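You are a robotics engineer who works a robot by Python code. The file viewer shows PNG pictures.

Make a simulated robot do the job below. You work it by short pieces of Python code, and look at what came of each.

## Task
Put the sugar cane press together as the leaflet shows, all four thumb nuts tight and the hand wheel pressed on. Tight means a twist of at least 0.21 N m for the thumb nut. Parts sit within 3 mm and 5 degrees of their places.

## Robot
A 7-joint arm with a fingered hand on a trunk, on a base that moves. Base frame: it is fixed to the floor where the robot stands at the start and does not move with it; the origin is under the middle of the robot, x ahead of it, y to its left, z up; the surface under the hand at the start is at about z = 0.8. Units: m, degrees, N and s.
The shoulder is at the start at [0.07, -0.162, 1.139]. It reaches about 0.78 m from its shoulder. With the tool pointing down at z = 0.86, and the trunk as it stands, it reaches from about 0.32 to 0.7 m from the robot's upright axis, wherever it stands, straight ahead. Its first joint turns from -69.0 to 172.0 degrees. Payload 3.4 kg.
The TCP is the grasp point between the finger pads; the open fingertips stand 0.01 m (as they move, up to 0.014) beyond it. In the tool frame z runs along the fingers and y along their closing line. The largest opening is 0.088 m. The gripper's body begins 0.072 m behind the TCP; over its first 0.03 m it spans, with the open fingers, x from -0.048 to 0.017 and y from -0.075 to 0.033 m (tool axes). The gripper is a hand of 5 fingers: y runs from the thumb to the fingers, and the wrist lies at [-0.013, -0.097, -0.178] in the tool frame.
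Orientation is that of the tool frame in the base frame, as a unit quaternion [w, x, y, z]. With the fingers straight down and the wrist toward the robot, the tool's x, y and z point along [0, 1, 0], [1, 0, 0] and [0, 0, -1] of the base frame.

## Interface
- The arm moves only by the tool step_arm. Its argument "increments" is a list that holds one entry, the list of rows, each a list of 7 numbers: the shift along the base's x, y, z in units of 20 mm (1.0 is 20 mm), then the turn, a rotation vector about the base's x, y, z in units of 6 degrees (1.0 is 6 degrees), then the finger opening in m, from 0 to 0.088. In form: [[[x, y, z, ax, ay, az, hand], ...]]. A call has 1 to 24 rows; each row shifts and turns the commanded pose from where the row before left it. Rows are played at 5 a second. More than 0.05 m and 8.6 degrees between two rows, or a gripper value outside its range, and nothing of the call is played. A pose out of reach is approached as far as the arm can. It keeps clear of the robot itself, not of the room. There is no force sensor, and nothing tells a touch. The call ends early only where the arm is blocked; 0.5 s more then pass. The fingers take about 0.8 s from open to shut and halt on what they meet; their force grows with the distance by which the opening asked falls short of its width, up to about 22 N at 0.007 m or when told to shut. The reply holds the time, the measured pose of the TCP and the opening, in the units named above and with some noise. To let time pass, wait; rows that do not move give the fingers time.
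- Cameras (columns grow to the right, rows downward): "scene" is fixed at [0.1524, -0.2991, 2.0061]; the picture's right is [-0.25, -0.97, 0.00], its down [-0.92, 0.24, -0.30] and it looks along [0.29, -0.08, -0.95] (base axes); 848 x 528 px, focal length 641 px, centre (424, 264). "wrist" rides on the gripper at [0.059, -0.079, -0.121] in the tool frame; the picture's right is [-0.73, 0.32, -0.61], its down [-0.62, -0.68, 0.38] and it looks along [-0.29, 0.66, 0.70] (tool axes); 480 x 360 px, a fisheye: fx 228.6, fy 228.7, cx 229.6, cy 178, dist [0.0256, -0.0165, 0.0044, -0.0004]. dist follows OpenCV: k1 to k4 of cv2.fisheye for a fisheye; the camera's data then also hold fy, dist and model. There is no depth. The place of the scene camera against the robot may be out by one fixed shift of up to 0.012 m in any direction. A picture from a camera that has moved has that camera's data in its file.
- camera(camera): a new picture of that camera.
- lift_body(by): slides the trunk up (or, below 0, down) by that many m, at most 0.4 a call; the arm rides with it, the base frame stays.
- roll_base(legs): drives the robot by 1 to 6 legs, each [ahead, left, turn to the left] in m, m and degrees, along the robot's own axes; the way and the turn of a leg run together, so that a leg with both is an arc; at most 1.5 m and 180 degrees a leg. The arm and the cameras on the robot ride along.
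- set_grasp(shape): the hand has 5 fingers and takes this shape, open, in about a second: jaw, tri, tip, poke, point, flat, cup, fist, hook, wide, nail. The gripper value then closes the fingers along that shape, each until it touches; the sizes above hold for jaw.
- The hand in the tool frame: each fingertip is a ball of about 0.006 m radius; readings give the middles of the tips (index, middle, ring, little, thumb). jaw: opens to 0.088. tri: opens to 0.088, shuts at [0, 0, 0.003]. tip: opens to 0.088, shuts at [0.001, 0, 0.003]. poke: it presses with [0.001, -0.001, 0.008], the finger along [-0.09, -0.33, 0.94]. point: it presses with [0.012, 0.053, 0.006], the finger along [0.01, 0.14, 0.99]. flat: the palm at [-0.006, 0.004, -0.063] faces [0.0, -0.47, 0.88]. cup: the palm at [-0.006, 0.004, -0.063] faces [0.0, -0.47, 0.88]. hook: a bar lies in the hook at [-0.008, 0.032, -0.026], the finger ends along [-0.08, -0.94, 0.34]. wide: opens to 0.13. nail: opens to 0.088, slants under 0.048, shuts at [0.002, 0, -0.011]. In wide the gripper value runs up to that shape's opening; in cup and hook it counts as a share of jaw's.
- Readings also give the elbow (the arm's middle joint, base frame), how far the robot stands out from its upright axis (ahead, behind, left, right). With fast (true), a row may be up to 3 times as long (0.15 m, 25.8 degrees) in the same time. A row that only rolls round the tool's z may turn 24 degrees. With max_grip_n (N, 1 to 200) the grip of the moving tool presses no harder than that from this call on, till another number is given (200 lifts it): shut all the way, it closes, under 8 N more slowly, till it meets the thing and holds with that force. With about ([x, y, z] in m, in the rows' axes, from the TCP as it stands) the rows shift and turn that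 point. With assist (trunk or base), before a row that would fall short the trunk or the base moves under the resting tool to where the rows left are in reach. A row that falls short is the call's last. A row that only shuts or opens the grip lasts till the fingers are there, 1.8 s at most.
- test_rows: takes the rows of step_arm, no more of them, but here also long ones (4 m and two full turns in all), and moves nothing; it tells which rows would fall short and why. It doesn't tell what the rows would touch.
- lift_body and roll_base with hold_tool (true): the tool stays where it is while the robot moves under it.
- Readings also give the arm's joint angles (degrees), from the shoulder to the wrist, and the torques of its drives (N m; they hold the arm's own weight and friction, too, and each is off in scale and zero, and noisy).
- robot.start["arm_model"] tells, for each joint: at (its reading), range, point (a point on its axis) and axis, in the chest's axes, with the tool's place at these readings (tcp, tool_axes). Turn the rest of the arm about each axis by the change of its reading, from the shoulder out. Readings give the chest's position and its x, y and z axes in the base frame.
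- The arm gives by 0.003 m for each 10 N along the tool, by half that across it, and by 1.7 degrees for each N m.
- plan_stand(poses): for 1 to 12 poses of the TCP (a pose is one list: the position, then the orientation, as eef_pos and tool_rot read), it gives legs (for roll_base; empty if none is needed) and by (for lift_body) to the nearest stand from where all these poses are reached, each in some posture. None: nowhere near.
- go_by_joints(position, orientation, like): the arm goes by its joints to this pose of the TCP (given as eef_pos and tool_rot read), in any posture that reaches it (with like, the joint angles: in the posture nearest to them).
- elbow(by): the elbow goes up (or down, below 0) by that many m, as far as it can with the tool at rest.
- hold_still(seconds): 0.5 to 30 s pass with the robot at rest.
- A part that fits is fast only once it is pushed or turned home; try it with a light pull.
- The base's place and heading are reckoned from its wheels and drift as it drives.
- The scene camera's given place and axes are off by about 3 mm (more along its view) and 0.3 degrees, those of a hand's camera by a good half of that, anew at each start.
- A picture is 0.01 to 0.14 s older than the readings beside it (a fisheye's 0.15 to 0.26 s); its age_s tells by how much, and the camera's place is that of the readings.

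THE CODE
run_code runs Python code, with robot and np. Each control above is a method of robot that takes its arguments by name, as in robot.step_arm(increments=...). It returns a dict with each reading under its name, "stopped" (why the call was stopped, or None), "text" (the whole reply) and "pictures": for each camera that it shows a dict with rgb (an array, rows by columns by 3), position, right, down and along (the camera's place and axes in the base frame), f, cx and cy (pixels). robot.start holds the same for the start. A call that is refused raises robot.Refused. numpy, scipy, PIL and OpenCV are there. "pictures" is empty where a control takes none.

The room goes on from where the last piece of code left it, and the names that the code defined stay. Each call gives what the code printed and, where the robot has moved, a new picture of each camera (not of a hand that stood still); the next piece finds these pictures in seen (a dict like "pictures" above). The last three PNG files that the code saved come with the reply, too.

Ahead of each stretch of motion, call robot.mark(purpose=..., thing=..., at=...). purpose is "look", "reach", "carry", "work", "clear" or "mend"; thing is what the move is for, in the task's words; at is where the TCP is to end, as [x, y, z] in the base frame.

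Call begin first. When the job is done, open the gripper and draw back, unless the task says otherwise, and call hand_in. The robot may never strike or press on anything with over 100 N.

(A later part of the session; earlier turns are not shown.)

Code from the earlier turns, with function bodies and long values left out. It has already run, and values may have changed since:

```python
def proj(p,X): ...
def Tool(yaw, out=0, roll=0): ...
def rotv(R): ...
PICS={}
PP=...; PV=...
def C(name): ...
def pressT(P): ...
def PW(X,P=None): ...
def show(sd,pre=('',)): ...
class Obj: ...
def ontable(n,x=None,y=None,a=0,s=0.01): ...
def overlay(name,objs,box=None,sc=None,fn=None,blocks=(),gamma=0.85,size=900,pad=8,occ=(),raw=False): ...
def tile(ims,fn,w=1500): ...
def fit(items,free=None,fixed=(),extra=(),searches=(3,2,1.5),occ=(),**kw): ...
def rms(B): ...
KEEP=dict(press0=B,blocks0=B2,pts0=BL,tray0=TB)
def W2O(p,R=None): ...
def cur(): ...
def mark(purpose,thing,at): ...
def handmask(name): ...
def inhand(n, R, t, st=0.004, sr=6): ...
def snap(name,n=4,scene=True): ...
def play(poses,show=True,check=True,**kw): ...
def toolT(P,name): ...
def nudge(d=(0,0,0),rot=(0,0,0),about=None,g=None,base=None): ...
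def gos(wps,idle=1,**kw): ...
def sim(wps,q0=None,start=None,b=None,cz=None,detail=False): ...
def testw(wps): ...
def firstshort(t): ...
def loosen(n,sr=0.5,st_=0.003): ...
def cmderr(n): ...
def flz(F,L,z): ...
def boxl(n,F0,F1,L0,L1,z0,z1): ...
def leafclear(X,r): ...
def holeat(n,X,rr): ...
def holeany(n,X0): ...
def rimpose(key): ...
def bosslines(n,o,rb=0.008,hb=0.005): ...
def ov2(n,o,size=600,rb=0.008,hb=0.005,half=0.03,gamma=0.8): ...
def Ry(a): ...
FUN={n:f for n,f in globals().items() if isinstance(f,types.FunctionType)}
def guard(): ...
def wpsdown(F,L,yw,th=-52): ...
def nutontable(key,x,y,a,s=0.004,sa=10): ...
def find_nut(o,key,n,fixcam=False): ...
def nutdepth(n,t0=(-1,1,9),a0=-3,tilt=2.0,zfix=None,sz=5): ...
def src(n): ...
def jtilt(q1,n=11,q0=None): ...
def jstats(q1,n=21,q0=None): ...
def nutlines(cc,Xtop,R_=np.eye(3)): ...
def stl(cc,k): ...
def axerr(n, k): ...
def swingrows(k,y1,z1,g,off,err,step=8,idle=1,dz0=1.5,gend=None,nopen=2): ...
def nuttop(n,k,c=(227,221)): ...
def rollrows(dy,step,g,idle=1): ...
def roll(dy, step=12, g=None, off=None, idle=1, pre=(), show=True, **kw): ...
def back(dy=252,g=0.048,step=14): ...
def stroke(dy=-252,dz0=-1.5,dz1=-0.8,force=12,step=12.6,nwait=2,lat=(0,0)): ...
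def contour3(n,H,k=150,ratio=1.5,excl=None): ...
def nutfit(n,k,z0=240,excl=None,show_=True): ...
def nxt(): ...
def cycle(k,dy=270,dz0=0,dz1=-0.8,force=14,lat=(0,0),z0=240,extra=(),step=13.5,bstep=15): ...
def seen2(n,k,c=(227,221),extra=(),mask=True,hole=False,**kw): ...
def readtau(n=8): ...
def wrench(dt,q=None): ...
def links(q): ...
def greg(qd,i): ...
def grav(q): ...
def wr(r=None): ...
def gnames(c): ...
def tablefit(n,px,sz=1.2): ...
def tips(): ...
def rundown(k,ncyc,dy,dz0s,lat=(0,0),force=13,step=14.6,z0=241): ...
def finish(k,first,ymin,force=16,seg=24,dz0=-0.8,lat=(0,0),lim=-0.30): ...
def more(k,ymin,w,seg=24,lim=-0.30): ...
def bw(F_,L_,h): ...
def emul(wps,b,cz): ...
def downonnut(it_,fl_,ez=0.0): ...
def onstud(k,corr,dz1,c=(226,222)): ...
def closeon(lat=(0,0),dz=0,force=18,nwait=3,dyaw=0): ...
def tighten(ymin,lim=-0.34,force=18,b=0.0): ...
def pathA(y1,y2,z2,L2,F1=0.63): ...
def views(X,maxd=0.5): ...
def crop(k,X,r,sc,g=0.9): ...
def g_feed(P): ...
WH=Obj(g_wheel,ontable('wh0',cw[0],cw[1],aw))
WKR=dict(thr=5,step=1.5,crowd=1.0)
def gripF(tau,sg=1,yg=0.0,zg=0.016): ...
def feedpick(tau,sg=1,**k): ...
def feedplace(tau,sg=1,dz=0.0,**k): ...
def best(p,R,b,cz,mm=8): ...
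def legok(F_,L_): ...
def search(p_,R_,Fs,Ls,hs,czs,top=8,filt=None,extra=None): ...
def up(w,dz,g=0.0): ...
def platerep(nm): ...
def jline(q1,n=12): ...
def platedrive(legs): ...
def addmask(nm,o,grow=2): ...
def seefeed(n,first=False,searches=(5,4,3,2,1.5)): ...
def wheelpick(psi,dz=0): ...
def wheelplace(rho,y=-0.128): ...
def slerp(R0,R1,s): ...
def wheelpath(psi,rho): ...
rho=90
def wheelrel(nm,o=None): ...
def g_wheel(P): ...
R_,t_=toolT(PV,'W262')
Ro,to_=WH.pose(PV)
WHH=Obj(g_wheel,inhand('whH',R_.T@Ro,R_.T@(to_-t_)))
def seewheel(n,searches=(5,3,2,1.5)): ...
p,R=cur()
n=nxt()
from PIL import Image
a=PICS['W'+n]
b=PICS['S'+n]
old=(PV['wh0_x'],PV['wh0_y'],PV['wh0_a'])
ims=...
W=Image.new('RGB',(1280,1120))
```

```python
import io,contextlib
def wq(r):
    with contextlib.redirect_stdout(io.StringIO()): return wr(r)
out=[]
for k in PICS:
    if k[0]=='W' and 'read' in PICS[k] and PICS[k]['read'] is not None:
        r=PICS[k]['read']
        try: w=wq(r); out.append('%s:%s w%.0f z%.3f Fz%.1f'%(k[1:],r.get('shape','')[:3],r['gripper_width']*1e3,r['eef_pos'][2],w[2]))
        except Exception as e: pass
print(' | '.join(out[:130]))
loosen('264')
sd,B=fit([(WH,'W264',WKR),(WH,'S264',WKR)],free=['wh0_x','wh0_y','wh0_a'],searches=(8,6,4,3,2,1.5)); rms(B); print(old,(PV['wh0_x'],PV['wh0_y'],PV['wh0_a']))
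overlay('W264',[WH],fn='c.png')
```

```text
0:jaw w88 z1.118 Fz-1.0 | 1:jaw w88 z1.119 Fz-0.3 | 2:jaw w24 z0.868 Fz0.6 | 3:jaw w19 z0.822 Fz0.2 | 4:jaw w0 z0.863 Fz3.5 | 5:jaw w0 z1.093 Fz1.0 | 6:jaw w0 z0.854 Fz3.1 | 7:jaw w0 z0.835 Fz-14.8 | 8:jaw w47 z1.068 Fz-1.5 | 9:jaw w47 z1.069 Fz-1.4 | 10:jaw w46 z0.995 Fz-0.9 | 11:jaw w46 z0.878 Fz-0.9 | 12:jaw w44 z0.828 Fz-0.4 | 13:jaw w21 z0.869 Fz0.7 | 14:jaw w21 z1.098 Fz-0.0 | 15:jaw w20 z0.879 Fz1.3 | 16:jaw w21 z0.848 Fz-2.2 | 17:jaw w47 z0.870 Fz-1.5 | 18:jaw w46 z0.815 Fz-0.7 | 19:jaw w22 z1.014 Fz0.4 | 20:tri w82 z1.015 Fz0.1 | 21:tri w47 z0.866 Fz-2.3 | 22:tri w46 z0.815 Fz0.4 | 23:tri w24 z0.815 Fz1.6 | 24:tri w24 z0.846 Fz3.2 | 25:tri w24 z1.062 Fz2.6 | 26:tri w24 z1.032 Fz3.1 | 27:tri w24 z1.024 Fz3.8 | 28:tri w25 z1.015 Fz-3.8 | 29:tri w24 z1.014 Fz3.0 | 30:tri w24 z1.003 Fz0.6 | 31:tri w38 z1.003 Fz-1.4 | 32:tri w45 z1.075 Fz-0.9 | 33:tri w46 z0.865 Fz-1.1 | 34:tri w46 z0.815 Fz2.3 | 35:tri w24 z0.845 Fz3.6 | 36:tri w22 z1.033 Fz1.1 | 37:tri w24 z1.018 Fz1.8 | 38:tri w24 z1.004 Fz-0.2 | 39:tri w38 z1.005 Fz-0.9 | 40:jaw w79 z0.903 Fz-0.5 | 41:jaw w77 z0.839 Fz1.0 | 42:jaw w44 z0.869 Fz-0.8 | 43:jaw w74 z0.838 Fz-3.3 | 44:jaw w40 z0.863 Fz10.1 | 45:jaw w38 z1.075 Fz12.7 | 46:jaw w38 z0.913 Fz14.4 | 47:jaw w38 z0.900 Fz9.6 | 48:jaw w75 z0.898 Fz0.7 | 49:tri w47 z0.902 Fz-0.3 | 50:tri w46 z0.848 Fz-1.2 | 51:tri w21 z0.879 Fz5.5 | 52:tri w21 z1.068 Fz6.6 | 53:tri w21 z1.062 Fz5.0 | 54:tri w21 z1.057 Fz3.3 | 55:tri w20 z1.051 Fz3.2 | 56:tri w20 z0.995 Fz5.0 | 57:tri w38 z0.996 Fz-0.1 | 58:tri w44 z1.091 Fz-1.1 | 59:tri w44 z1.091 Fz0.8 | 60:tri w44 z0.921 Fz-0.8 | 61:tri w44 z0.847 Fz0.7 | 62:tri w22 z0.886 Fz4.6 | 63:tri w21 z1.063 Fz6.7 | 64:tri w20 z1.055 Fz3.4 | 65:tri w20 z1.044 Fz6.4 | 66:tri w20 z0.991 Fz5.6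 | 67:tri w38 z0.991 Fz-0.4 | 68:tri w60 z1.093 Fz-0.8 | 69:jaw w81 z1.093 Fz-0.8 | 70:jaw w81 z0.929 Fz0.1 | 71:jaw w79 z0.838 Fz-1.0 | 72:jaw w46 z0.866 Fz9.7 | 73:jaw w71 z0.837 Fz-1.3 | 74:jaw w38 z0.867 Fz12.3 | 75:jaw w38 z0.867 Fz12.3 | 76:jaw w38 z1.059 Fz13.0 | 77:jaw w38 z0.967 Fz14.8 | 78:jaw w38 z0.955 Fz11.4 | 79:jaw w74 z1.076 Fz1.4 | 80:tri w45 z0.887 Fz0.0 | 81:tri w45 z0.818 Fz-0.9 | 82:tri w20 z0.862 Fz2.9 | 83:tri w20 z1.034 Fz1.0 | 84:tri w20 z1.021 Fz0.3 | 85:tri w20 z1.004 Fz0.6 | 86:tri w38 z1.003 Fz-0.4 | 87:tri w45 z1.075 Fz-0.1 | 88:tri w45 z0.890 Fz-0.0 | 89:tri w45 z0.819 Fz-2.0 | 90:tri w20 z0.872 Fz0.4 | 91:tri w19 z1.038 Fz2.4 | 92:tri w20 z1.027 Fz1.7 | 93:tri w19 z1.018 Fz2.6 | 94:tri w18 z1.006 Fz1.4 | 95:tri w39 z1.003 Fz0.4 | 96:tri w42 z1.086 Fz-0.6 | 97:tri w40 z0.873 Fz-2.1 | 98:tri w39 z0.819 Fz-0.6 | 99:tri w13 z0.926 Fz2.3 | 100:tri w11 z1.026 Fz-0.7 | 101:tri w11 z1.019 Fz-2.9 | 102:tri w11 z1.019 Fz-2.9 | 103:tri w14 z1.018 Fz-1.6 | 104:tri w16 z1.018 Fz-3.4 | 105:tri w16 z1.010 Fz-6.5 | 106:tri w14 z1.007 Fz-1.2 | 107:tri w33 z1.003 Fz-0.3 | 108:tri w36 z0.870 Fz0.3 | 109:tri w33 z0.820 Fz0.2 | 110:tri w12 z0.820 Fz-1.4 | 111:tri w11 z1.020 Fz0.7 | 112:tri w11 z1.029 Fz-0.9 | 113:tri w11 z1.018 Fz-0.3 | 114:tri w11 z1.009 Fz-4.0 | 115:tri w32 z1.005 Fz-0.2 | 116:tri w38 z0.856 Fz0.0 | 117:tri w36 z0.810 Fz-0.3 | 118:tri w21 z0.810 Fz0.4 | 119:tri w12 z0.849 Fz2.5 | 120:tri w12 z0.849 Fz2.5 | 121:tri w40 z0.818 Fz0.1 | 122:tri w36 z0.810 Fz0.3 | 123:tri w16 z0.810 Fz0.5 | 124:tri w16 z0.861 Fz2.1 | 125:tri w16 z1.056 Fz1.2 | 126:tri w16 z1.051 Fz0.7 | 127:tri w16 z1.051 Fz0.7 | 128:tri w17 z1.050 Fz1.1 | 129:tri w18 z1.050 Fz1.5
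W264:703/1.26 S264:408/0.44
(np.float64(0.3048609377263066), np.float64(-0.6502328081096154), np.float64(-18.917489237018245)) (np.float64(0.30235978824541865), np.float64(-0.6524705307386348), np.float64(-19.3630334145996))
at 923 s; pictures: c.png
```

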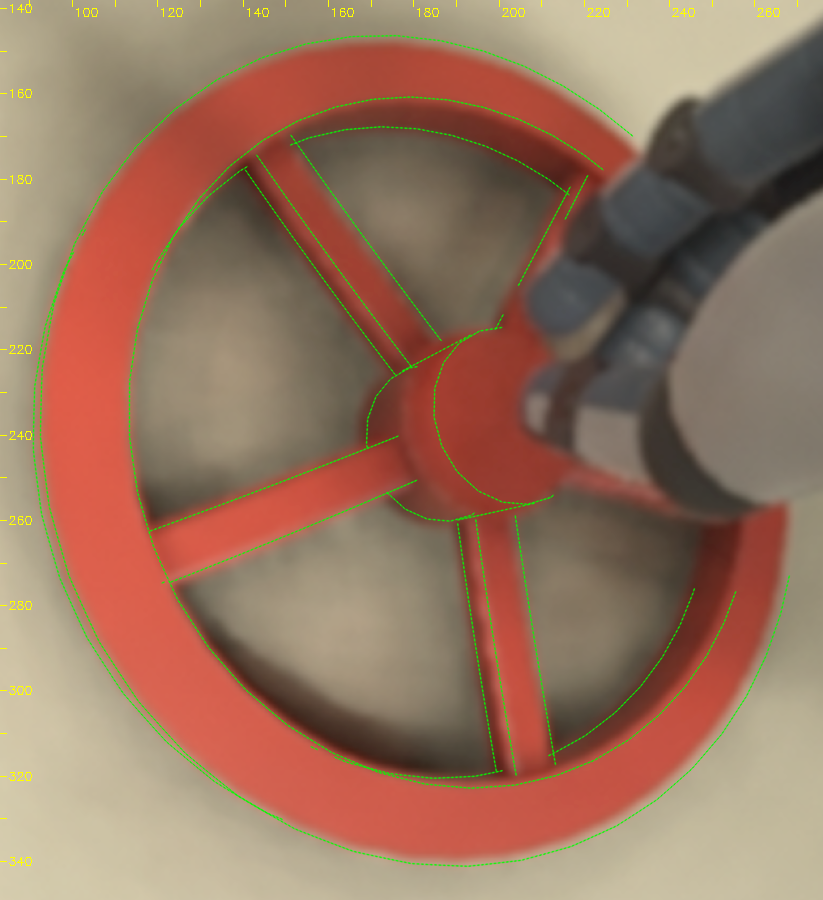

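```python
def crop(k,box,sc,gamma=0.7):
    a=np.asarray(PICS[k]['rgb']).astype(float)/255; a=(a**gamma*255).clip(0,255).astype(np.uint8)
    return Image.fromarray(a).crop(box).resize(((box[2]-box[0])*sc,(box[3]-box[1])*sc),Image.BICUBIC)
def redch(k,box,sc,lo=60,hi=230):
    a=np.asarray(PICS[k]['rgb']).astype(float)[...,0]; a=((a-lo)/(hi-lo)*255).clip(0,255).astype(np.uint8)
    return Image.fromarray(a).crop(box).resize(((box[2]-box[0])*sc,(box[3]-box[1])*sc),Image.BICUBIC).convert('RGB')
W=Image.new('RGB',(1500,1000))
for i,k in enumerate(('260','261','264')):
    c=C('W'+k); u=proj(c,np.array([old[0],old[1],PV['tab']+0.018])); x,y=int(u[0]),int(u[1]); h=50 if k=='261' else 50
    W.paste(crop('W'+k,(x-h,y-h,x+h,y+h),5),(i*500,0)); W.paste(redch('W'+k,(x-h,y-h,x+h,y+h),5),(i*500,500))
W.save('c.png')
# pictures which see the wheel from afar
L=[]
for k in PICS:
    if k[0]=='W':
        try:
            c=C(k); X=np.array([old[0],old[1],PV['tab']+0.018]); u=proj(c,X); d=X-c['position']
            if 20<u[0]<460 and 20<u[1]<340 and d@c['along']>0: L.append((k,round(np.linalg.norm(d),2),round(np.degrees(np.arcsin(-d[2]/np.linalg.norm(d)))),u.round().astype(int).tolist()))
        except Exception: pass
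print(sorted(L,key=lambda t:t[1])[:25])
```

```text
[('W261', np.float64(0.16), 54, [211, 226]), ('W262', np.float64(0.16), 53, [213, 227]), ('W263', np.float64(0.18), 58, [194, 234]), ('W264', np.float64(0.18), 58, [194, 234]), ('W260', np.float64(0.21), 61, [185, 234]), ('W137', np.float64(0.28), 24, [198, 33]), ('W138', np.float64(0.28), 23, [200, 30]), ('W139', np.float64(0.28), 23, [200, 29]), ('W136', np.float64(0.3), 27, [190, 45]), ('W140', np.float64(0.3), 32, [179, 59]), ('W61', np.float64(0.32), 24, [277, 152]), ('W62', np.float64(0.34), 30, [254, 161]), ('W60', np.float64(0.35), 35, [236, 166]), ('W87', np.float64(0.38), 75, [98, 296]), ('W248', np.float64(0.42), 54, [28, 119]), ('W232', np.float64(0.45), 49, [112, 105]), ('W1', np.float64(0.46), 66, [175, 282]), ('W37', np.float64(0.46), 40, [183, 118]), ('W38', np.float64(0.46), 39, [186, 116]), ('W39', np.float64(0.46), 39, [187, 115]), ('W7', np.float64(0.47), 12, [363, 312]), ('W36', np.float64(0.47), 41, [171, 118]), ('W6', np.float64(0.48), 14, [356, 314]), ('W226', np.float64(0.48), 44, [263, 300]), ('W228', np.float64(0.48), 44, [265, 301])]
at 923 s; pictures: c.png
```

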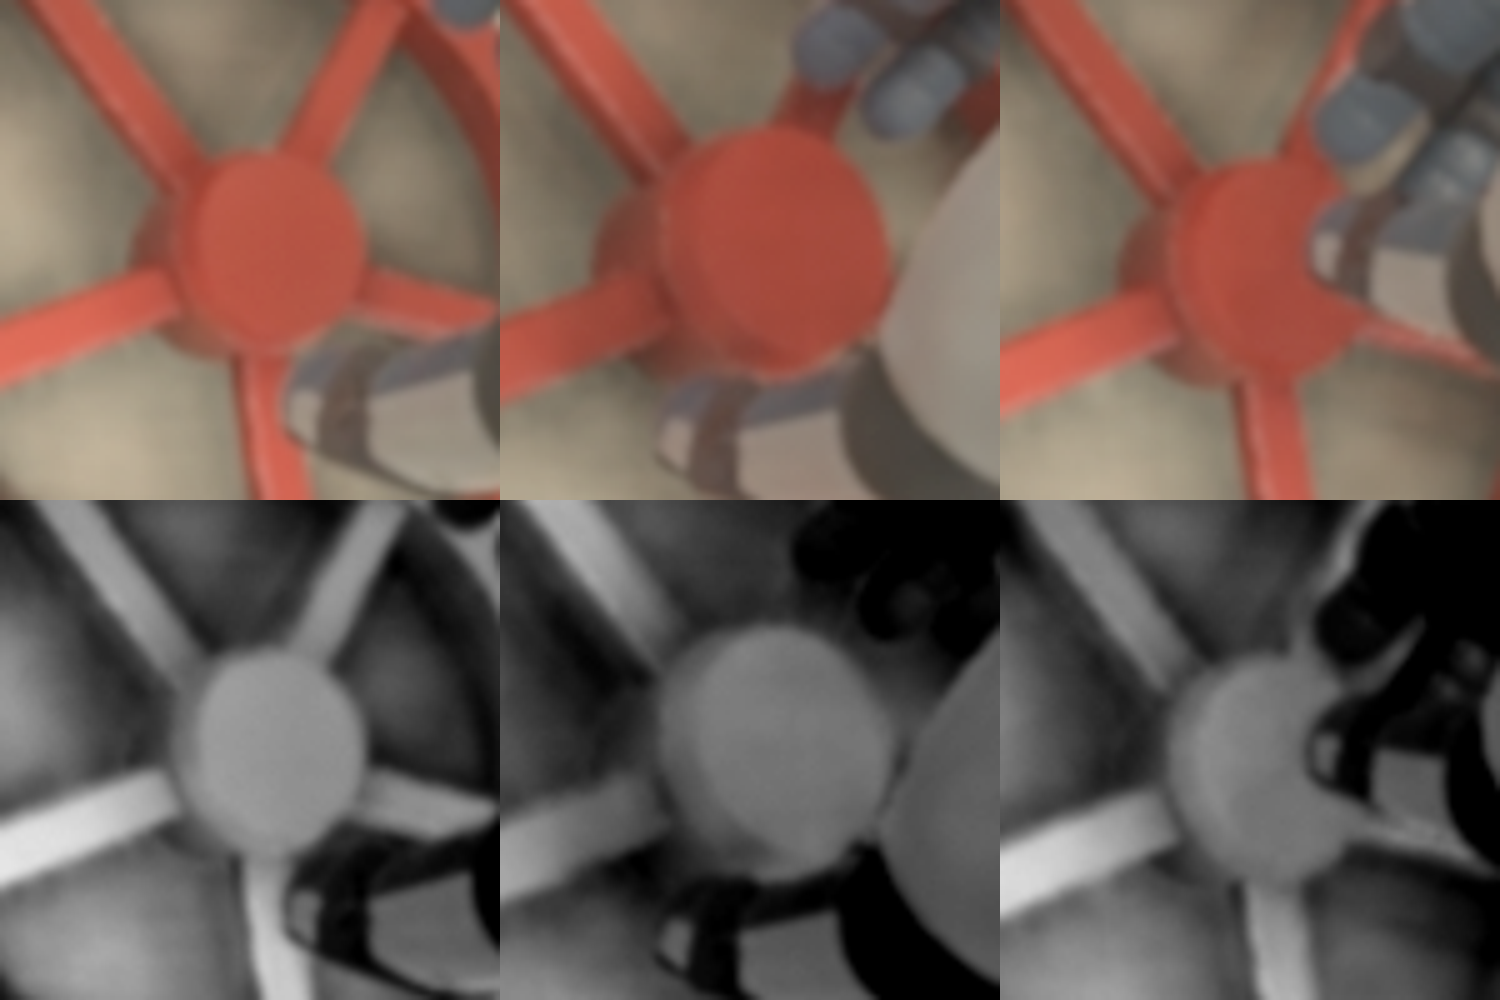

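```python
W=Image.new('RGB',(1500,1000))
for i,k in enumerate(('137','139','136','61','60','7')):
    c=C('W'+k); u=proj(c,np.array([old[0],old[1],PV['tab']+0.018])); x,y=int(u[0]),int(u[1]); h=31
    W.paste(crop('W'+k,(x-h,y-h,x+h,y+h),8,0.9),((i%3)*500,(i//3)*500))
W.save('c.png')
```

```text
at 923 s; pictures: c.png
```

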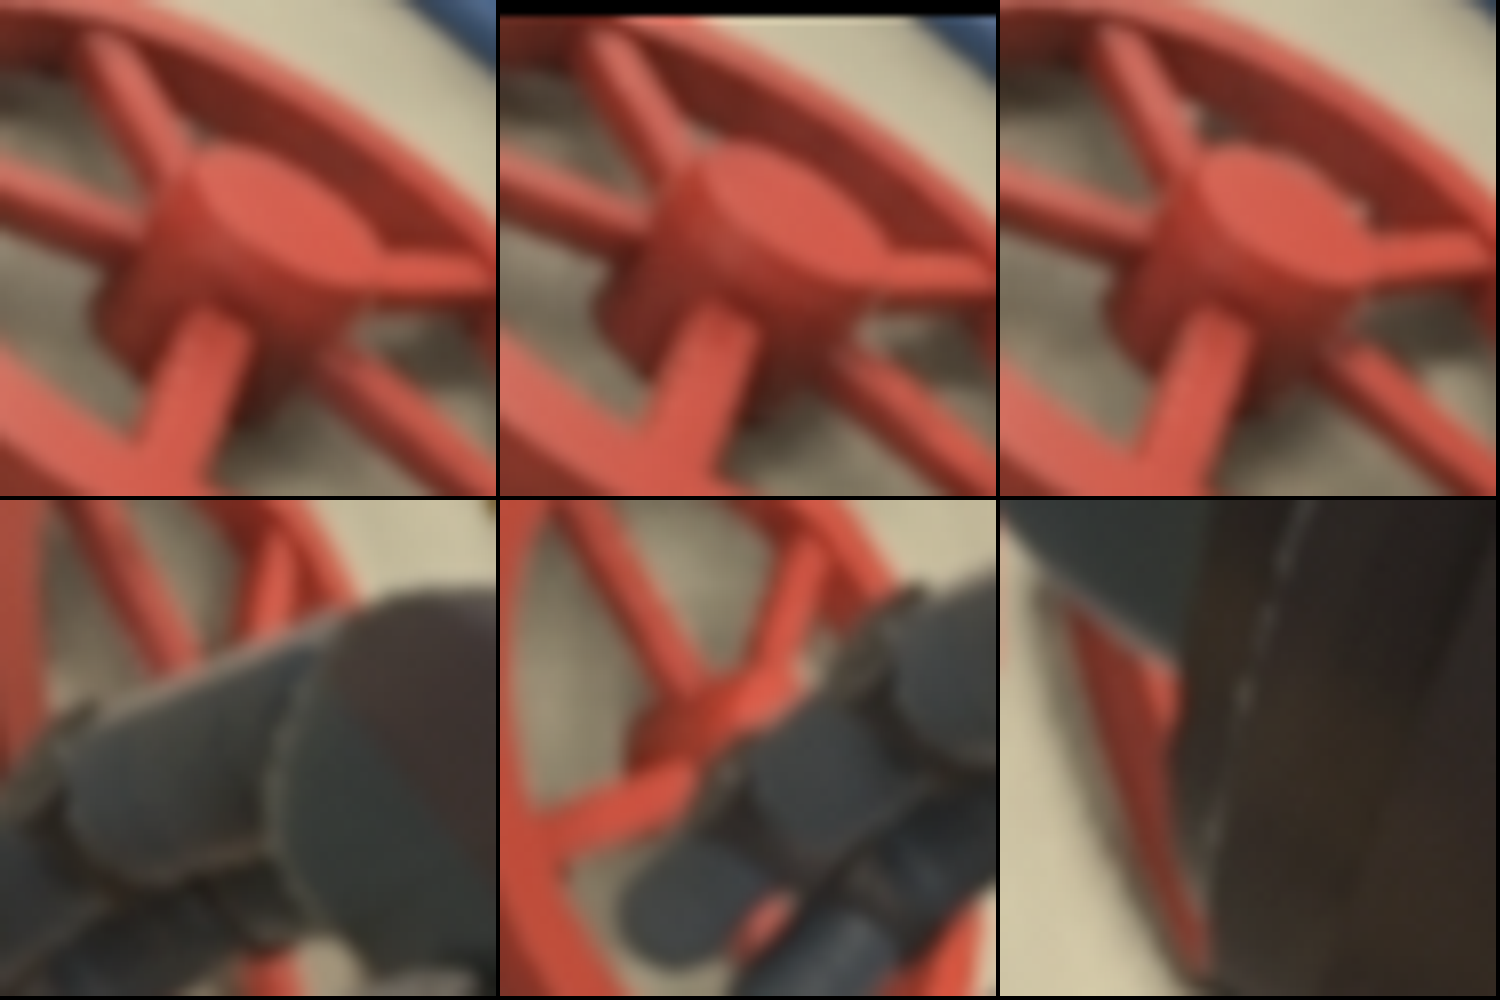

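```python
print(' | '.join(out[130:]))
print({k:round(PV[k]*1e3,1) for k in PV if k[:2] in('n_','nu','nt','r_','ro','rl') })
print([k for k in PV if not k[0] in 'WS' and not k.startswith('st') and not k[-3:] in('_tx','_ty','_tz','_rx','_ry','_rz')])
print(list(KEEP)[-12:])
```

```text
130:tri w18 z1.047 Fz-0.6 | 131:tri w18 z1.047 Fz1.1 | 132:tri w17 z1.042 Fz0.6 | 133:tri w18 z1.022 Fz-1.8 | 134:tri w39 z1.093 Fz-1.1 | 135:tri w39 z1.038 Fz-1.9 | 136:tri w39 z0.836 Fz0.1 | 137:tri w36 z0.812 Fz0.2 | 138:tri w22 z0.809 Fz-2.1 | 139:tri w22 z0.809 Fz-2.8 | 140:tri w22 z0.858 Fz1.9 | 141:tri w22 z1.056 Fz1.3 | 142:tri w22 z1.054 Fz0.9 | 143:tri w22 z1.046 Fz0.5 | 144:tri w22 z1.041 Fz1.1 | 145:tri w22 z1.022 Fz-2.1 | 146:tri w45 z1.108 Fz-0.5 | 147:tri w45 z1.107 Fz-0.3 | 148:tri w46 z0.852 Fz0.4 | 149:tri w45 z0.811 Fz-2.1 | 150:tri w24 z0.812 Fz-0.9 | 151:tri w24 z0.864 Fz-0.4 | 152:tri w23 z1.055 Fz-1.6 | 153:tri w22 z1.050 Fz-1.3 | 154:tri w23 z1.048 Fz-8.6 | 155:tri w22 z1.048 Fz-0.0 | 156:tri w22 z1.048 Fz0.3 | 157:tri w22 z1.048 Fz-0.5 | 158:tri w22 z1.048 Fz-2.2 | 159:tri w22 z1.049 Fz-3.9 | 160:tri w22 z1.047 Fz-4.2 | 161:tri w51 z1.045 Fz1.0 | 162:tri w51 z1.045 Fz1.0 | 163:tri w51 z1.115 Fz2.8 | 164:tri w51 z0.932 Fz0.3 | 165:tip w45 z0.848 Fz-0.0 | 166:tip w47 z0.817 Fz-1.1 | 167:tip w25 z0.818 Fz-0.6 | 168:tip w24 z0.824 Fz0.8 | 169:tip w46 z0.820 Fz-0.2 | 170:tri w84 z0.863 Fz-0.8 | 171:tri w43 z0.814 Fz0.6 | 172:tri w21 z0.814 Fz-0.5 | 173:tri w20 z1.060 Fz0.3 | 174:tri w21 z1.052 Fz-3.3 | 175:tri w19 z1.048 Fz1.9 | 176:tri w19 z1.047 Fz1.3 | 177:tri w19 z1.043 Fz-0.2 | 178:tri w19 z1.041 Fz-2.2 | 179:tri w20 z1.040 Fz-4.7 | 180:tri w20 z1.040 Fz-4.7 | 181:tri w50 z1.039 Fz-1.8 | 182:tri w50 z1.039 Fz-1.8 | 183:tri w22 z1.038 Fz0.9 | 184:tri w49 z1.038 Fz0.0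 | 185:tri w18 z1.036 Fz-1.3 | 186:tri w49 z1.036 Fz-0.8 | 187:tri w19 z1.036 Fz3.7 | 188:tri w50 z1.038 Fz0.5 | 189:tri w18 z1.036 Fz-2.8 | 190:tri w49 z1.036 Fz-1.4 | 191:tri w17 z1.034 Fz1.1 | 192:tri w47 z1.035 Fz-0.5 | 193:tri w10 z1.035 Fz-1.1 | 194:tri w51 z1.048 Fz-0.9 | 195:tri w44 z0.849 Fz-0.2 | 196:tri w44 z0.814 Fz0.4 | 197:tri w20 z0.861 Fz1.4 | 198:tri w19 z1.055 Fz-0.4 | 199:tri w19 z1.049 Fz0.7 | 200:tri w20 z1.042 Fz-7.2 | 201:tri w19 z1.041 Fz0.9 | 202:tri w48 z1.040 Fz-1.1 | 203:tri w16 z1.039 Fz0.1 | 204:tri w48 z1.040 Fz-0.9 | 205:tri w20 z1.037 Fz0.5 | 206:tri w48 z1.039 Fz-0.8 | 207:tri w19 z1.038 Fz-1.6 | 208:tri w48 z1.037 Fz0.4 | 209:tri w19 z1.036 Fz-0.3 | 210:tri w19 z1.036 Fz-1.2 | 211:tri w18 z1.036 Fz3.6 | 212:tri w48 z1.036 Fz-0.4 | 213:tri w16 z1.038 Fz1.5 | 214:tri w48 z1.037 Fz-1.2 | 215:tri w18 z1.037 Fz-1.1 | 216:tri w48 z1.123 Fz-2.0 | 217:tri w44 z0.850 Fz-0.1 | 218:tri w44 z0.815 Fz0.2 | 219:tri w21 z0.905 Fz-1.9 | 220:tri w20 z1.123 Fz2.5 | 221:tri w21 z1.058 Fz2.3 | 222:tri w21 z1.047 Fz1.8 | 223:tri w21 z1.043 Fz0.5 | 224:tri w20 z1.040 Fz-2.1 | 225:tri w49 z1.041 Fz0.9 | 226:tri w21 z1.038 Fz1.2 | 227:tri w48 z1.039 Fz0.1 | 228:tri w19 z1.038 Fz0.1 | 229:tri w49 z1.038 Fz1.6 | 230:tri w18 z1.035 Fz1.8 | 231:tri w48 z1.037 Fz1.4 | 232:tri w48 z1.036 Fz-0.2 | 233:tri w18 z1.036 Fz-2.2 | 234:tri w44 z0.904 Fz-1.5 | 235:tri w44 z0.852 Fz-1.1 | 236:tri w44 z0.816 Fz0.7 | 237:tri w19 z1.064 Fz1.7 | 238:tri w19 z1.048 Fz-0.7 | 239:tri w19 z1.044 Fz-1.1 | 240:tri w20 z1.042 Fz-1.0 | 241:tri w49 z1.040 Fz-1.3 | 242:tri w19 z1.039 Fz0.4 | 243:tri w49 z1.041 Fz0.3 | 244:tri w20 z1.037 Fz1.6 | 245:tri w48 z1.038 Fz-0.8 | 246:tri w20 z1.036 Fz0.8 | 247:tri w48 z1.036 Fz0.5 | 248:tri w48 z1.036 Fz-1.2 | 249:tri w18 z1.037 Fz1.1 | 250:tri w75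 z1.123 Fz0.3 | 251:tri w75 z0.858 Fz0.8 | 252:tri w75 z0.819 Fz1.2 | 253:tri w51 z0.854 Fz2.5 | 254:tri w48 z1.037 Fz2.3 | 255:tri w49 z0.957 Fz1.6 | 256:tri w43 z0.938 Fz-2.4 | 257:tri w43 z0.938 Fz-4.2 | 258:tri w44 z0.936 Fz-11.9 | 259:tri w58 z1.001 Fz-0.8 | 260:tri w52 z0.877 Fz2.5 | 261:tri w48 z0.829 Fz-0.6 | 262:tri w26 z0.829 Fz-3.8 | 263:tri w0 z0.855 Fz-0.6 | 264:tri w0 z0.855 Fz-0.6
{'ro_l': np.float64(65.8), 'ro_r': np.float64(27.6), 'ro_s': np.float64(105.5), 'ro_sl': np.float64(150.2), 'ro_ra': 7.0, 'ro_z': np.float64(41.0), 'nu_h': np.float64(11.8), 'nu_r': np.float64(14.7)}
['pr_x', 'pr_y', 'pr_a', 'tab', 'm_px', 'm_py', 'm_t0', 'm_yc', 'm_hy', 'm_x1', 'm_x2', 'm_zt', 'm_zs', 'm_xs', 'm_zst', 'm_xb', 'm_zb', 'm_xp', 'm_zp', 'm_xr', 'm_yr', 'm_zr', 'm_xo', 'm_yo', 'm_rs', 'm_hb', 'm_rp', 'b_l', 'b_t', 'b_li', 'b_ti', 'b_r', 'b_hl', 'b_hm', 'b_ht', 'b_hp', 'b_rp', 'lA_x', 'lA_y', 'lA_a', 'tA_x', 'tA_y', 'tA_a', 'lB_x', 'lB_y', 'lB_a', 'mL_x', 'mL_y', 'mL_a', 'tB_x', 'tB_y', 'tB_a', 'mR_x', 'mR_y', 'mR_a', 'tr_l', 'tr_w', 'tr_h', 'tray_x', 'tray_y', 'tray_a', 'tray1_x', 'tray1_y', 'tray1_a', 'tr_t', 'sr_l', 'sr_w', 'sr_z', 'sr_hl', 'sr_hw', 'sr_hh', 'ro_l', 'ro_r', 'ro_s', 'ro_sl', 'ro_ra', 'ro_z', 'r1_x', 'r1_y', 'r1_a', 'r2_x', 'r2_y', 'r2_a', 'nu_h', 'nu_r', 'sp_h', 'sp_r', 'nA_x', 'nA_y', 'nB_x', 'nB_y', 'nC_x', 'nC_y', 'nD_x', 'nD_y', 'sA_x', 'sA_y', 'sB_x', 'sB_y', 'lB1_x', 'lB1_y', 'lB1_a', 'r1b_x', 'r1b_y', 'r1b_a', 'ba_l', 'ba_w', 'ba_h', 'ba_x', 'ba_r', 'bA_x', 'bA_y', 'bA_a', 'bB_x', 'bB_y', 'bB_a', 'de_R', 'de_h', 'de_r', 'tnnCW73_x', 'tnnCW73_y', 'tnnCW73_a', 'tnnCW71_x', 'tnnCW71_y', 'tnnCW71_a', 'tnnCW75_x', 'tnnCW75_y', 'tnnCW75_a', 'tnnCW41_x', 'tnnCW41_y', 'tnnCW41_a', 'tnnDW41_x', 'tnnDW41_y', 'tnnDW41_a', 'tnnDW43_x', 'tnnDW43_y', 'tnnDW43_a',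 'tnnDW44_x', 'tnnDW44_y', 'tnnDW44_a', 'tnnDW40_x', 'tnnDW40_y', 'tnnDW40_a', 'tnnBW98_x', 'tnnBW98_y', 'tnnBW98_a', 'tnnBW97_x', 'tnnBW97_y', 'tnnBW97_a', 'tnnBW18_x', 'tnnBW18_y', 'tnnBW18_a', 'tnnBW17_x', 'tnnBW17_y', 'tnnBW17_a', 'nCd_x', 'nCd_y', 'nCd_a', 'nDd_x', 'nDd_y', 'nDd_a', 'nBd_x', 'nBd_y', 'nBd_a', 'nAd_x', 'nAd_y', 'nAd_a', 'bo_r', 'bo_h', 'fn_x', 'fn_y', 'fn_a', 'nE_x', 'nE_y', 'nE_a', 'qD_x', 'qD_y', 'qD_a', 'qB_x', 'qB_y', 'qB_a', 'qA_x', 'qA_y', 'qA_a', 'fp_l', 'fp_w', 'fp_h', 'fp_hx', 'fp_hy', 'fp_r', 'fp_fx', 'fp_ft', 'fp_fh', 'fp_fw', 'fp0_x', 'fp0_y', 'fp0_a', 'wh_R', 'wh_r', 'wh_z0', 'wh_z1', 'wh_hr', 'wh_hh', 'wh_sr', 'wh_sz', 'wh0_x', 'wh0_y', 'wh0_a', 'wh_s1', 'wh_s0']
['locW144', 'locW145', 'locW146', 'locW152', 'locW153', 'locW154', 'locW163', 'locW216', 'locW220', 'locW250', 'locW254', 'locW260']
at 923 s; pictures: none, as the robot has not moved
```

```python
def circ3(ft):
    P_=np.array(ft)[[0,1,4],:2]*1e3; A=2*(P_[1:]-P_[0]); b=(P_[1:]**2).sum(1)-(P_[0]**2).sum(); c=np.linalg.solve(A,b); return c,np.linalg.norm(P_[0]-c)
for k in ('150','153','172','173','179','197','211','233','249','262'):
    r=PICS['W'+k]['read']; c,R_=circ3(r['fingertips']); print(k,round(r['gripper_width']*1e3,1),c.round(1),round(R_,1),(np.array(r['fingertips'])[[0,1,4]]*1e3).round(1).tolist())
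print({k:round(PV[k]*1e3,1) for k in('nu_r','nu_h','de_R','de_r','de_h','bo_r','bo_h','b_t','b_l')})
# old pose object
WHO=Obj(g_wheel,ontable('whO',old[0],old[1],old[2],0.003))
for k in('137','139','136','140'): handmask('W'+k); loosen(k,0.6,0.004)
loosen('261',0.3,0.002); loosen('260',0.3,0.002); loosen('264',0.3,0.002)
fr=['whO','wh0_x','wh0_y','wh0_a','wh_hh','wh_hr','wh_z0','wh_z1','wh_s0','wh_s1','wh_sr']+['W%s%s'%(k,a) for k in('137','139','136','140','260','261','264') for a in 'tr']
sd,B=fit([(WHO,'W'+k,WKR) for k in('137','139','136','140','260','261')]+[(WH,'W264',WKR),(WH,'S264',WKR)],free=fr,searches=(5,4,3,2,1.5)); rms(B); show(sd,('wh','W261t','W264t','W260t'))
wheelrel('W261',WHO); wheelrel('W264',WH)
tile([overlay('W137',[WHO],size=700),overlay('W261',[WHO],size=700)],'c.png')
```

```text
150 23.8 [-0.   0.2] 18.0 [[6.6, 16.9, 2.8], [-7.4, 16.6, 2.6], [1.4, -17.7, 1.9]]
153 22.4 [ 0.7 -0.3] 17.6 [[7.2, 16.1, 3.3], [-7.6, 15.3, 2.8], [0.5, -17.9, 1.4]]
172 21.3 [-1.6 -0.1] 17.8 [[7.6, 15.1, 2.4], [-7.1, 16.8, 2.5], [-0.2, -17.9, 2.2]]
173 20.3 [-2.1 -0.3] 17.2 [[7.5, 14.0, 2.3], [-8.0, 15.9, 2.0], [0.3, -17.3, 1.9]]
179 20.0 [-2.8  0.3] 17.6 [[8.1, 14.1, 2.9], [-7.0, 17.4, 1.9], [-0.3, -17.1, 2.0]]
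197 19.7 [-1.5 -0.1] 17.4 [[6.5, 15.4, 3.3], [-6.8, 16.5, 3.1], [-0.3, -17.4, 2.2]]
211 18.5 [-4.4 -1.3] 17.6 [[7.7, 11.4, 2.3], [-8.4, 15.8, 3.5], [-0.6, -18.5, 1.3]]
233 18.5 [-4.3  0.1] 17.3 [[7.0, 13.2, 3.3], [-7.9, 17.0, 3.5], [0.3, -16.5, 1.9]]
249 17.5 [-3.8 -0.1] 17.0 [[7.1, 13.0, 2.9], [-6.0, 16.8, 4.3], [0.3, -16.6, 2.2]]
262 26.5 [ 2.  -1.9] 20.8 [[7.9, 18.0, 3.6], [-7.6, 16.5, 3.6], [2.2, -22.7, 2.1]]
{'nu_r': np.float64(14.7), 'nu_h': np.float64(11.8), 'de_R': 14.9, 'de_r': 4.6, 'de_h': 11.2, 'bo_r': 8.0, 'bo_h': 5.0, 'b_t': np.float64(14.5), 'b_l': np.float64(25.6)}
W137:508/0.23 W139:507/0.21 W136:504/0.20 W140:515/0.18 W260:718/0.19 W261:801/0.18 W264:787/0.17 S264:404/0.38
W260tx=1.1(1.2)  W260ty=0.1(1.1)  W260tz=2.2(0.5)  W261tx=0.5(1.2)  W261ty=0.1(1.1)  W261tz=3.2(0.4)  W264tx=0.7(0.5)  W264ty=0.5(0.4)  W264tz=2.7(0.5)  wh0_a=-19.15(0.16)  wh0_x=302.6(0.1)  wh0_y=-652.3(0.1)  whO_a=-18.92(0.18)  whO_x=305.4(1.1)  whO_y=-650.1(1.1)  wh_hh=29.2(0.4)  wh_hr=16.5(0.1)  wh_s0=11.2(0.4)  wh_s1=17.8(0.3)  wh_sr=4.5(0.0)  wh_z0=7.7(0.4)  wh_z1=21.6(0.3)
  wheel origin in tool [ 0.3 -0.4 29.7] axis [ 0.003 -0.    -1.   ] spoke vs fingers -0.2
  wheel origin in tool [-2.7 -3.1 55.9] axis [ 0.003 -0.    -1.   ] spoke vs fingers -0.1
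at 923 s; pictures: c.png
```

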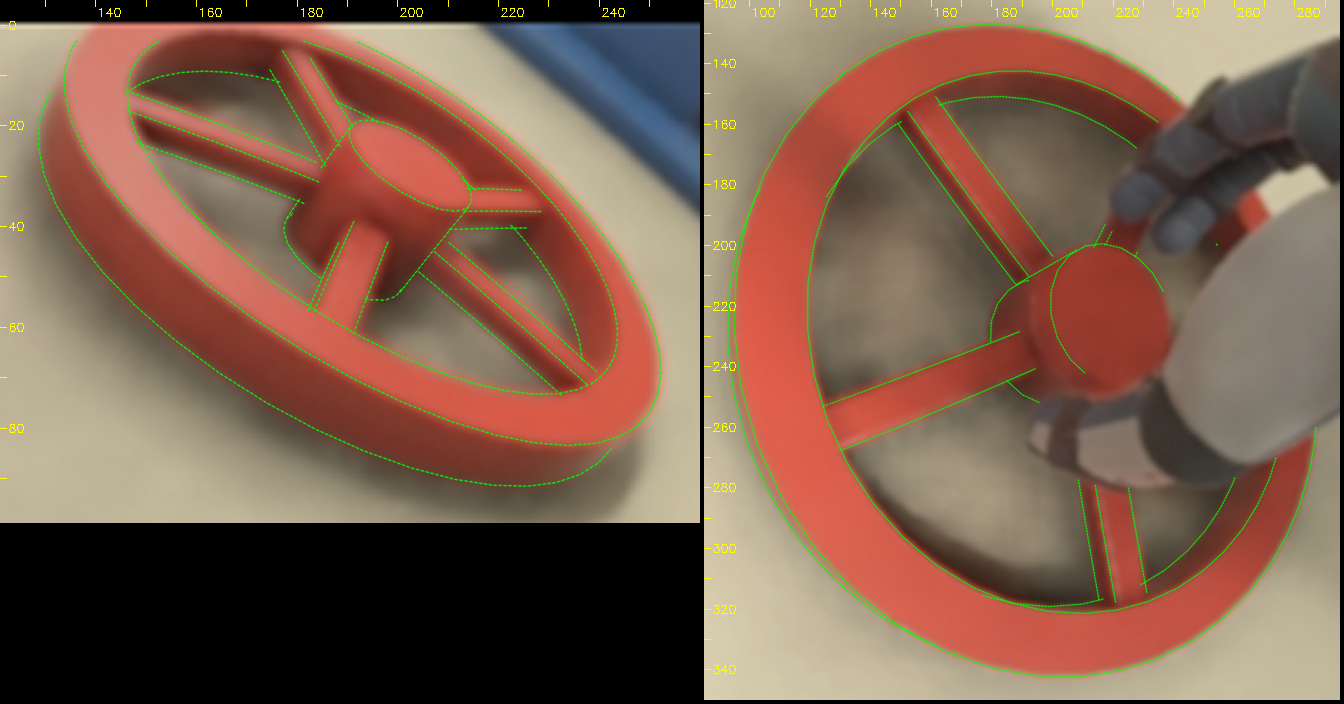

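```python
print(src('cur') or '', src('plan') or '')
Rf,tf=toolT(PV,'W264'); pc,Rc=cur(); dcor=pc-tf; print('cur-fit',(dcor*1e3).round(1), np.degrees(rotv(Rc@Rf.T)).round(2))
psi=PV['wh0_a']+360; Rg=Tool(psi,6); print(Rg.round(3))
def wheelgrip(hf,R=None):
    # hub axis through tool point (0.5,-1.0) at fingertip level; fingertip centres hf above the table
    R=Rg if R is None else R; Rw_,tw_=WH.pose(PV,'W264')
    pf=R@np.array([0,0.0195,0.0034]); pm=R@np.array([0,-0.0008,0.0027])
    p=np.r_[tw_[:2]-pm[:2],tw_[2]+hf-pf[2]]
    return p+dcor,R
pg,_=wheelgrip(0.0228); print(pg,pc,'thumb height',((pg-dcor+Rg@[0,-0.021,0.002])[2]-WH.pose(PV,'W264')[1][2])*1e3)
# wheel in tool
Rw_,tw_=WH.pose(PV,'W264'); Rwt=Rg.T@Rw_; twt=Rg.T@(tw_-(pg-dcor)); print(twt*1e3)
def wplace(y,rho=90,Rwt_=None,twt_=None,d=(0,0)):
    Rwt_=Rwt if Rwt_ is None else Rwt_; twt_=twt if twt_ is None else twt_
    Rp_,_=pressT(PV); ex=np.array([np.cos(np.radians(rho)),0,-np.sin(np.radians(rho))]); ez=np.array([0,-1.,0])
    Rw=Rp_@np.c_[ex,np.cross(ez,ex),ez]; R=Rw@Rwt_.T
    return PW([-0.0005+d[0],y,0.1616+d[1]])-R@twt_,R
pl=wplace(-0.19); pf=wplace(-0.125)
wps=[(pg,Rg,0.03),(pg+[0,0,0.07],Rg,0.03),((pg+pl[0])/2+[0,0,0.07],slerp(Rg,pl[1],0.5),0.03),(*pl,0.03),(*pf,0.03)]
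print(sim(wps)); print(firstshort(testw(wps)))
```

```text
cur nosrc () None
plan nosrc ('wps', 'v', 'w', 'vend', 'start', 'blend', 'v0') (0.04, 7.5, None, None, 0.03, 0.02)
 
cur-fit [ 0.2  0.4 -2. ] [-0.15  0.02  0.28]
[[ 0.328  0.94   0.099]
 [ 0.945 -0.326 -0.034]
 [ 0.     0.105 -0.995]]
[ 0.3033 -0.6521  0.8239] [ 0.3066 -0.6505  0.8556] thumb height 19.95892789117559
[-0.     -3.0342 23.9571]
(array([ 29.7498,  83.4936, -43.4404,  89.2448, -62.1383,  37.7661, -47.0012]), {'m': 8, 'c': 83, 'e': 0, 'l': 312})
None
at 923 s; pictures: scene, wrist
```

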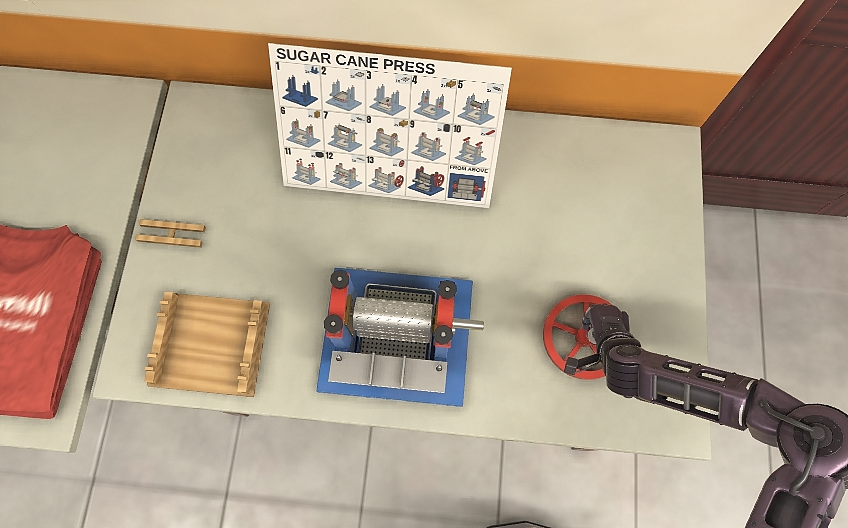

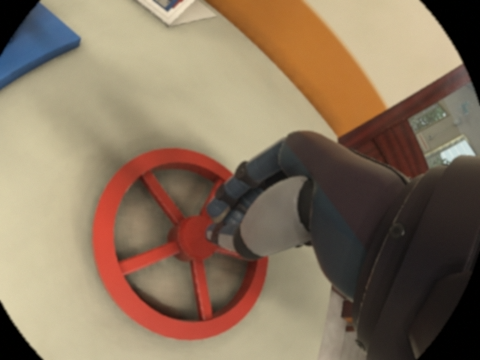

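```python
mark('mend','hand wheel',pg)
p1=pg+[0,0,0.025]
ps=[(pc+(p1-pc)*0.4,slerp(Rc,Rg,0.4),0.046),(pc+(p1-pc)*0.8,slerp(Rc,Rg,0.8),0.046),(p1,Rg,0.046),(pg+[0,0,0.018],Rg,0.046),(pg+[0,0,0.010],Rg,0.046),(pg+[0,0,0.004],Rg,0.046),(pg+[0,0,0.001],Rg,0.046),(pg,Rg,0.046),(pg,Rg,0.046)]
play([(*W2O(p,R),g) for p,R,g in ps]); wr(); print(tips())
n=nxt(); snap(n); loosen(n,0.4,0.003)
sd,B=fit([(WH,'W'+n,WKR)],free=['W'+n+'t','W'+n+'r'],searches=(6,4,3,2,1.5)); rms(B); wheelrel('W'+n,WH)
def tipsw(nm,o):
    R_,t_=toolT(PV,nm); Ro,to_=o.pose(PV,nm); ft=np.array(PICS[nm]['read']['fingertips'])[[0,1,4]]
    X=((ft@R_.T+t_)-to_)@Ro*1e3; print('  tips in wheel frame',X.round(1).tolist(),'radii',np.hypot(X[:,0],X[:,1]).round(1)); return X
tipsw('W'+n,WH); overlay('W'+n,[WH],fn='c.png')
```

```text
t 924.5 stop None pos [0.2957, -0.6567, 0.8246] q [0.044, 0.821, 0.569, 0.03] w 0.0453 
  j [8.7, 90.8, -49.7, 103.5, -156.6, 52.8, -68.9] tau [4.34, 10.93, 4.63, -0.02, -0.39, 0.07, 0.05] elb [0.0441, -0.7667, 1.1605] base [-0.3135, -0.4483, 37.2] cz 1.1775
  rows 9 err mm [ 0.5 -0.3  0.7] deg [-0.08 -0.08 -0.07]
   F [ 0.6  0.2 -1. ] Mz -0.05 +- 0.10 res [ 0.03 -0.1   0.05 -0.01  0.    0.01 -0.  ]
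[[7.5, 29.3, 3.0], [-7.7, 28.8, 3.9], [0.2, -30.4, 3.1]]
W265:856/0.18
  wheel origin in tool [-0.1 -2.6 24.2] axis [-0.001  0.103 -0.995] spoke vs fingers 0.2
  tips in wheel frame [[29.6, 7.5, 24.4], [29.1, -7.7, 23.4], [-29.8, 0.5, 18.1]] radii [30.5 30.1 29.8]
at 925 s; pictures: scene, wrist, c.png
```

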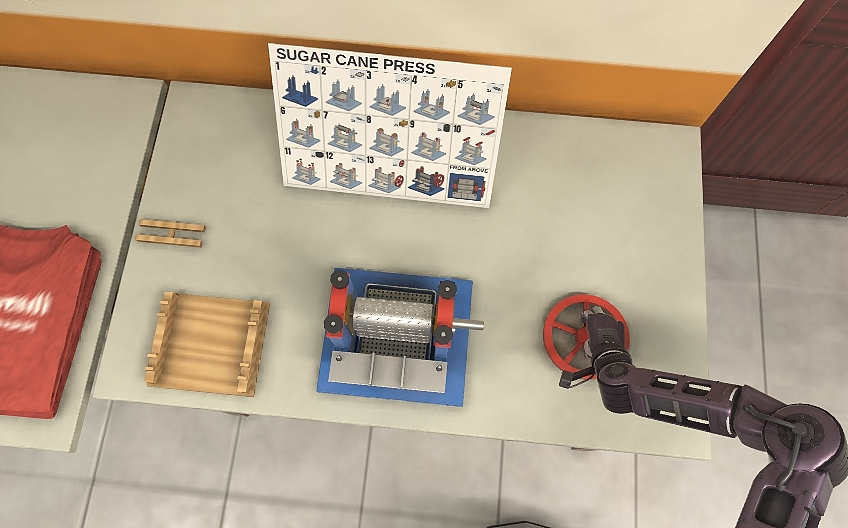

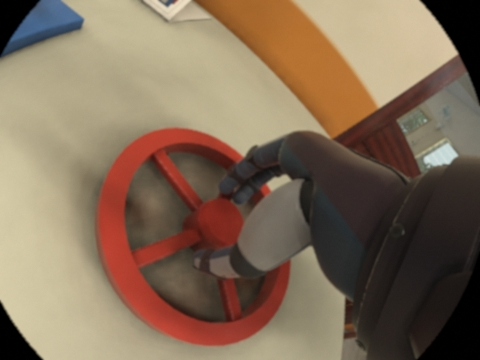

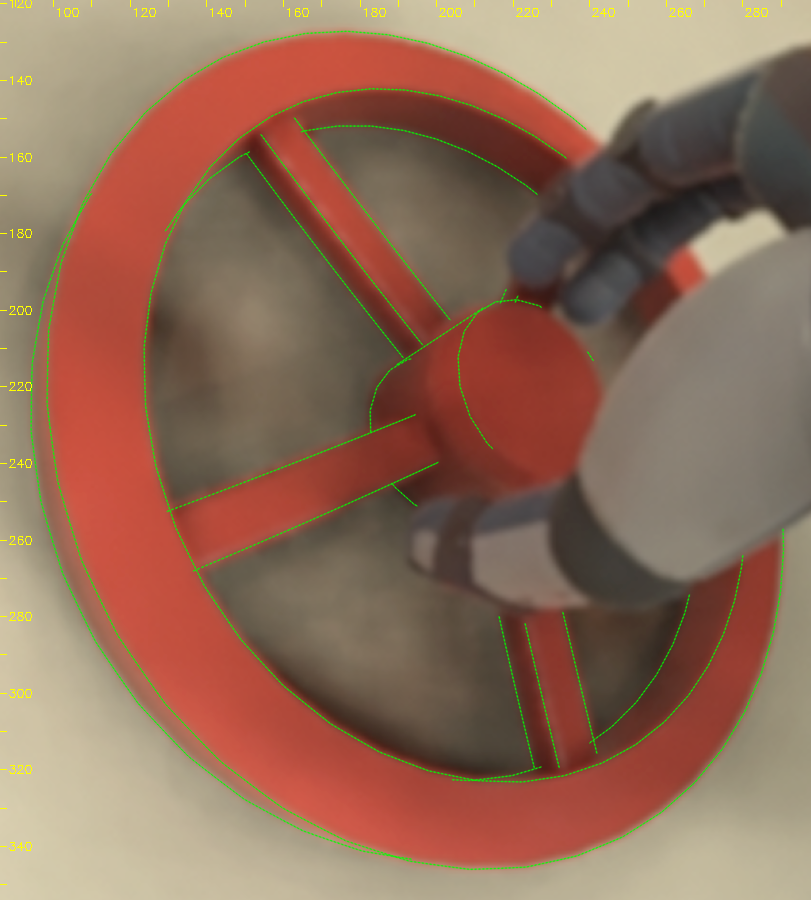

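```python
p,R,_=nudge((0,0,-2.3))
play([(*W2O(p,R),0.040),(*W2O(p,R),0.036),(*W2O(p,R),0.0)]+[(*W2O(p,R),0.0)]*4,max_grip_n=20); wr(); print(tips())
n=nxt(); snap(n); loosen(n,0.3,0.002)
Rf,tf=toolT(PV,'W'+n); Rw_,tw_=WH.pose(PV,'W265')
WHH=Obj(g_wheel,inhand('whI',Rwt,np.array([0,-0.0026,0.022])))
def seewheel(n,searches=(5,3,2,1.5),key='whI'):
    nm='W'+n; handmask(nm)
    for k in ('tx','ty','tz','rx','ry','rz'): PP[key+'_'+k]=(PV[key+'_'+k],0.003 if k[0]=='t' else 3.0)
    sd,B=fit([(WHH,nm,WKR)],free=[key],searches=searches); rms(B); v=wheelrel(nm,WHH); tipsw(nm,WHH); return v
seewheel(n); overlay('W'+n,[WHH],fn='c.png')
```

```text
t 926.3 stop None pos [0.2949, -0.6567, 0.8239] q [0.045, 0.821, 0.568, 0.031] w 0.0277 
  j [8.6, 90.8, -49.8, 103.5, -157.1, 52.7, -68.3] tau [3.24, 10.15, 3.57, -0.47, -0.14, 0.0, -0.01] elb [0.0428, -0.7686, 1.1629] base [-0.3135, -0.4483, 37.2] cz 1.177
  rows 7 err mm [-0.3 -0.3  2.3] deg [-0.11 -0.24 -0.16]
   F [ 1.  -1.  -5.1] Mz -0.01 +- 0.10 res [ 0.02  0.21  0.08 -0.18  0.04 -0.03 -0.01]
[[7.4, 21.7, 3.4], [-7.3, 20.7, 2.4], [1.4, -18.5, 2.0]]
W266:867/0.16
  wheel origin in tool [ 0.3 -1.7 23.3] axis [ 0.002  0.146 -0.989] spoke vs fingers 0.4
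  tips in wheel frame [[20.3, 6.9, 23.1], [19.1, -7.8, 24.0], [-19.7, 1.2, 18.6]] radii [21.4 20.6 19.7]
at 926 s; pictures: scene, wrist, c.png
```

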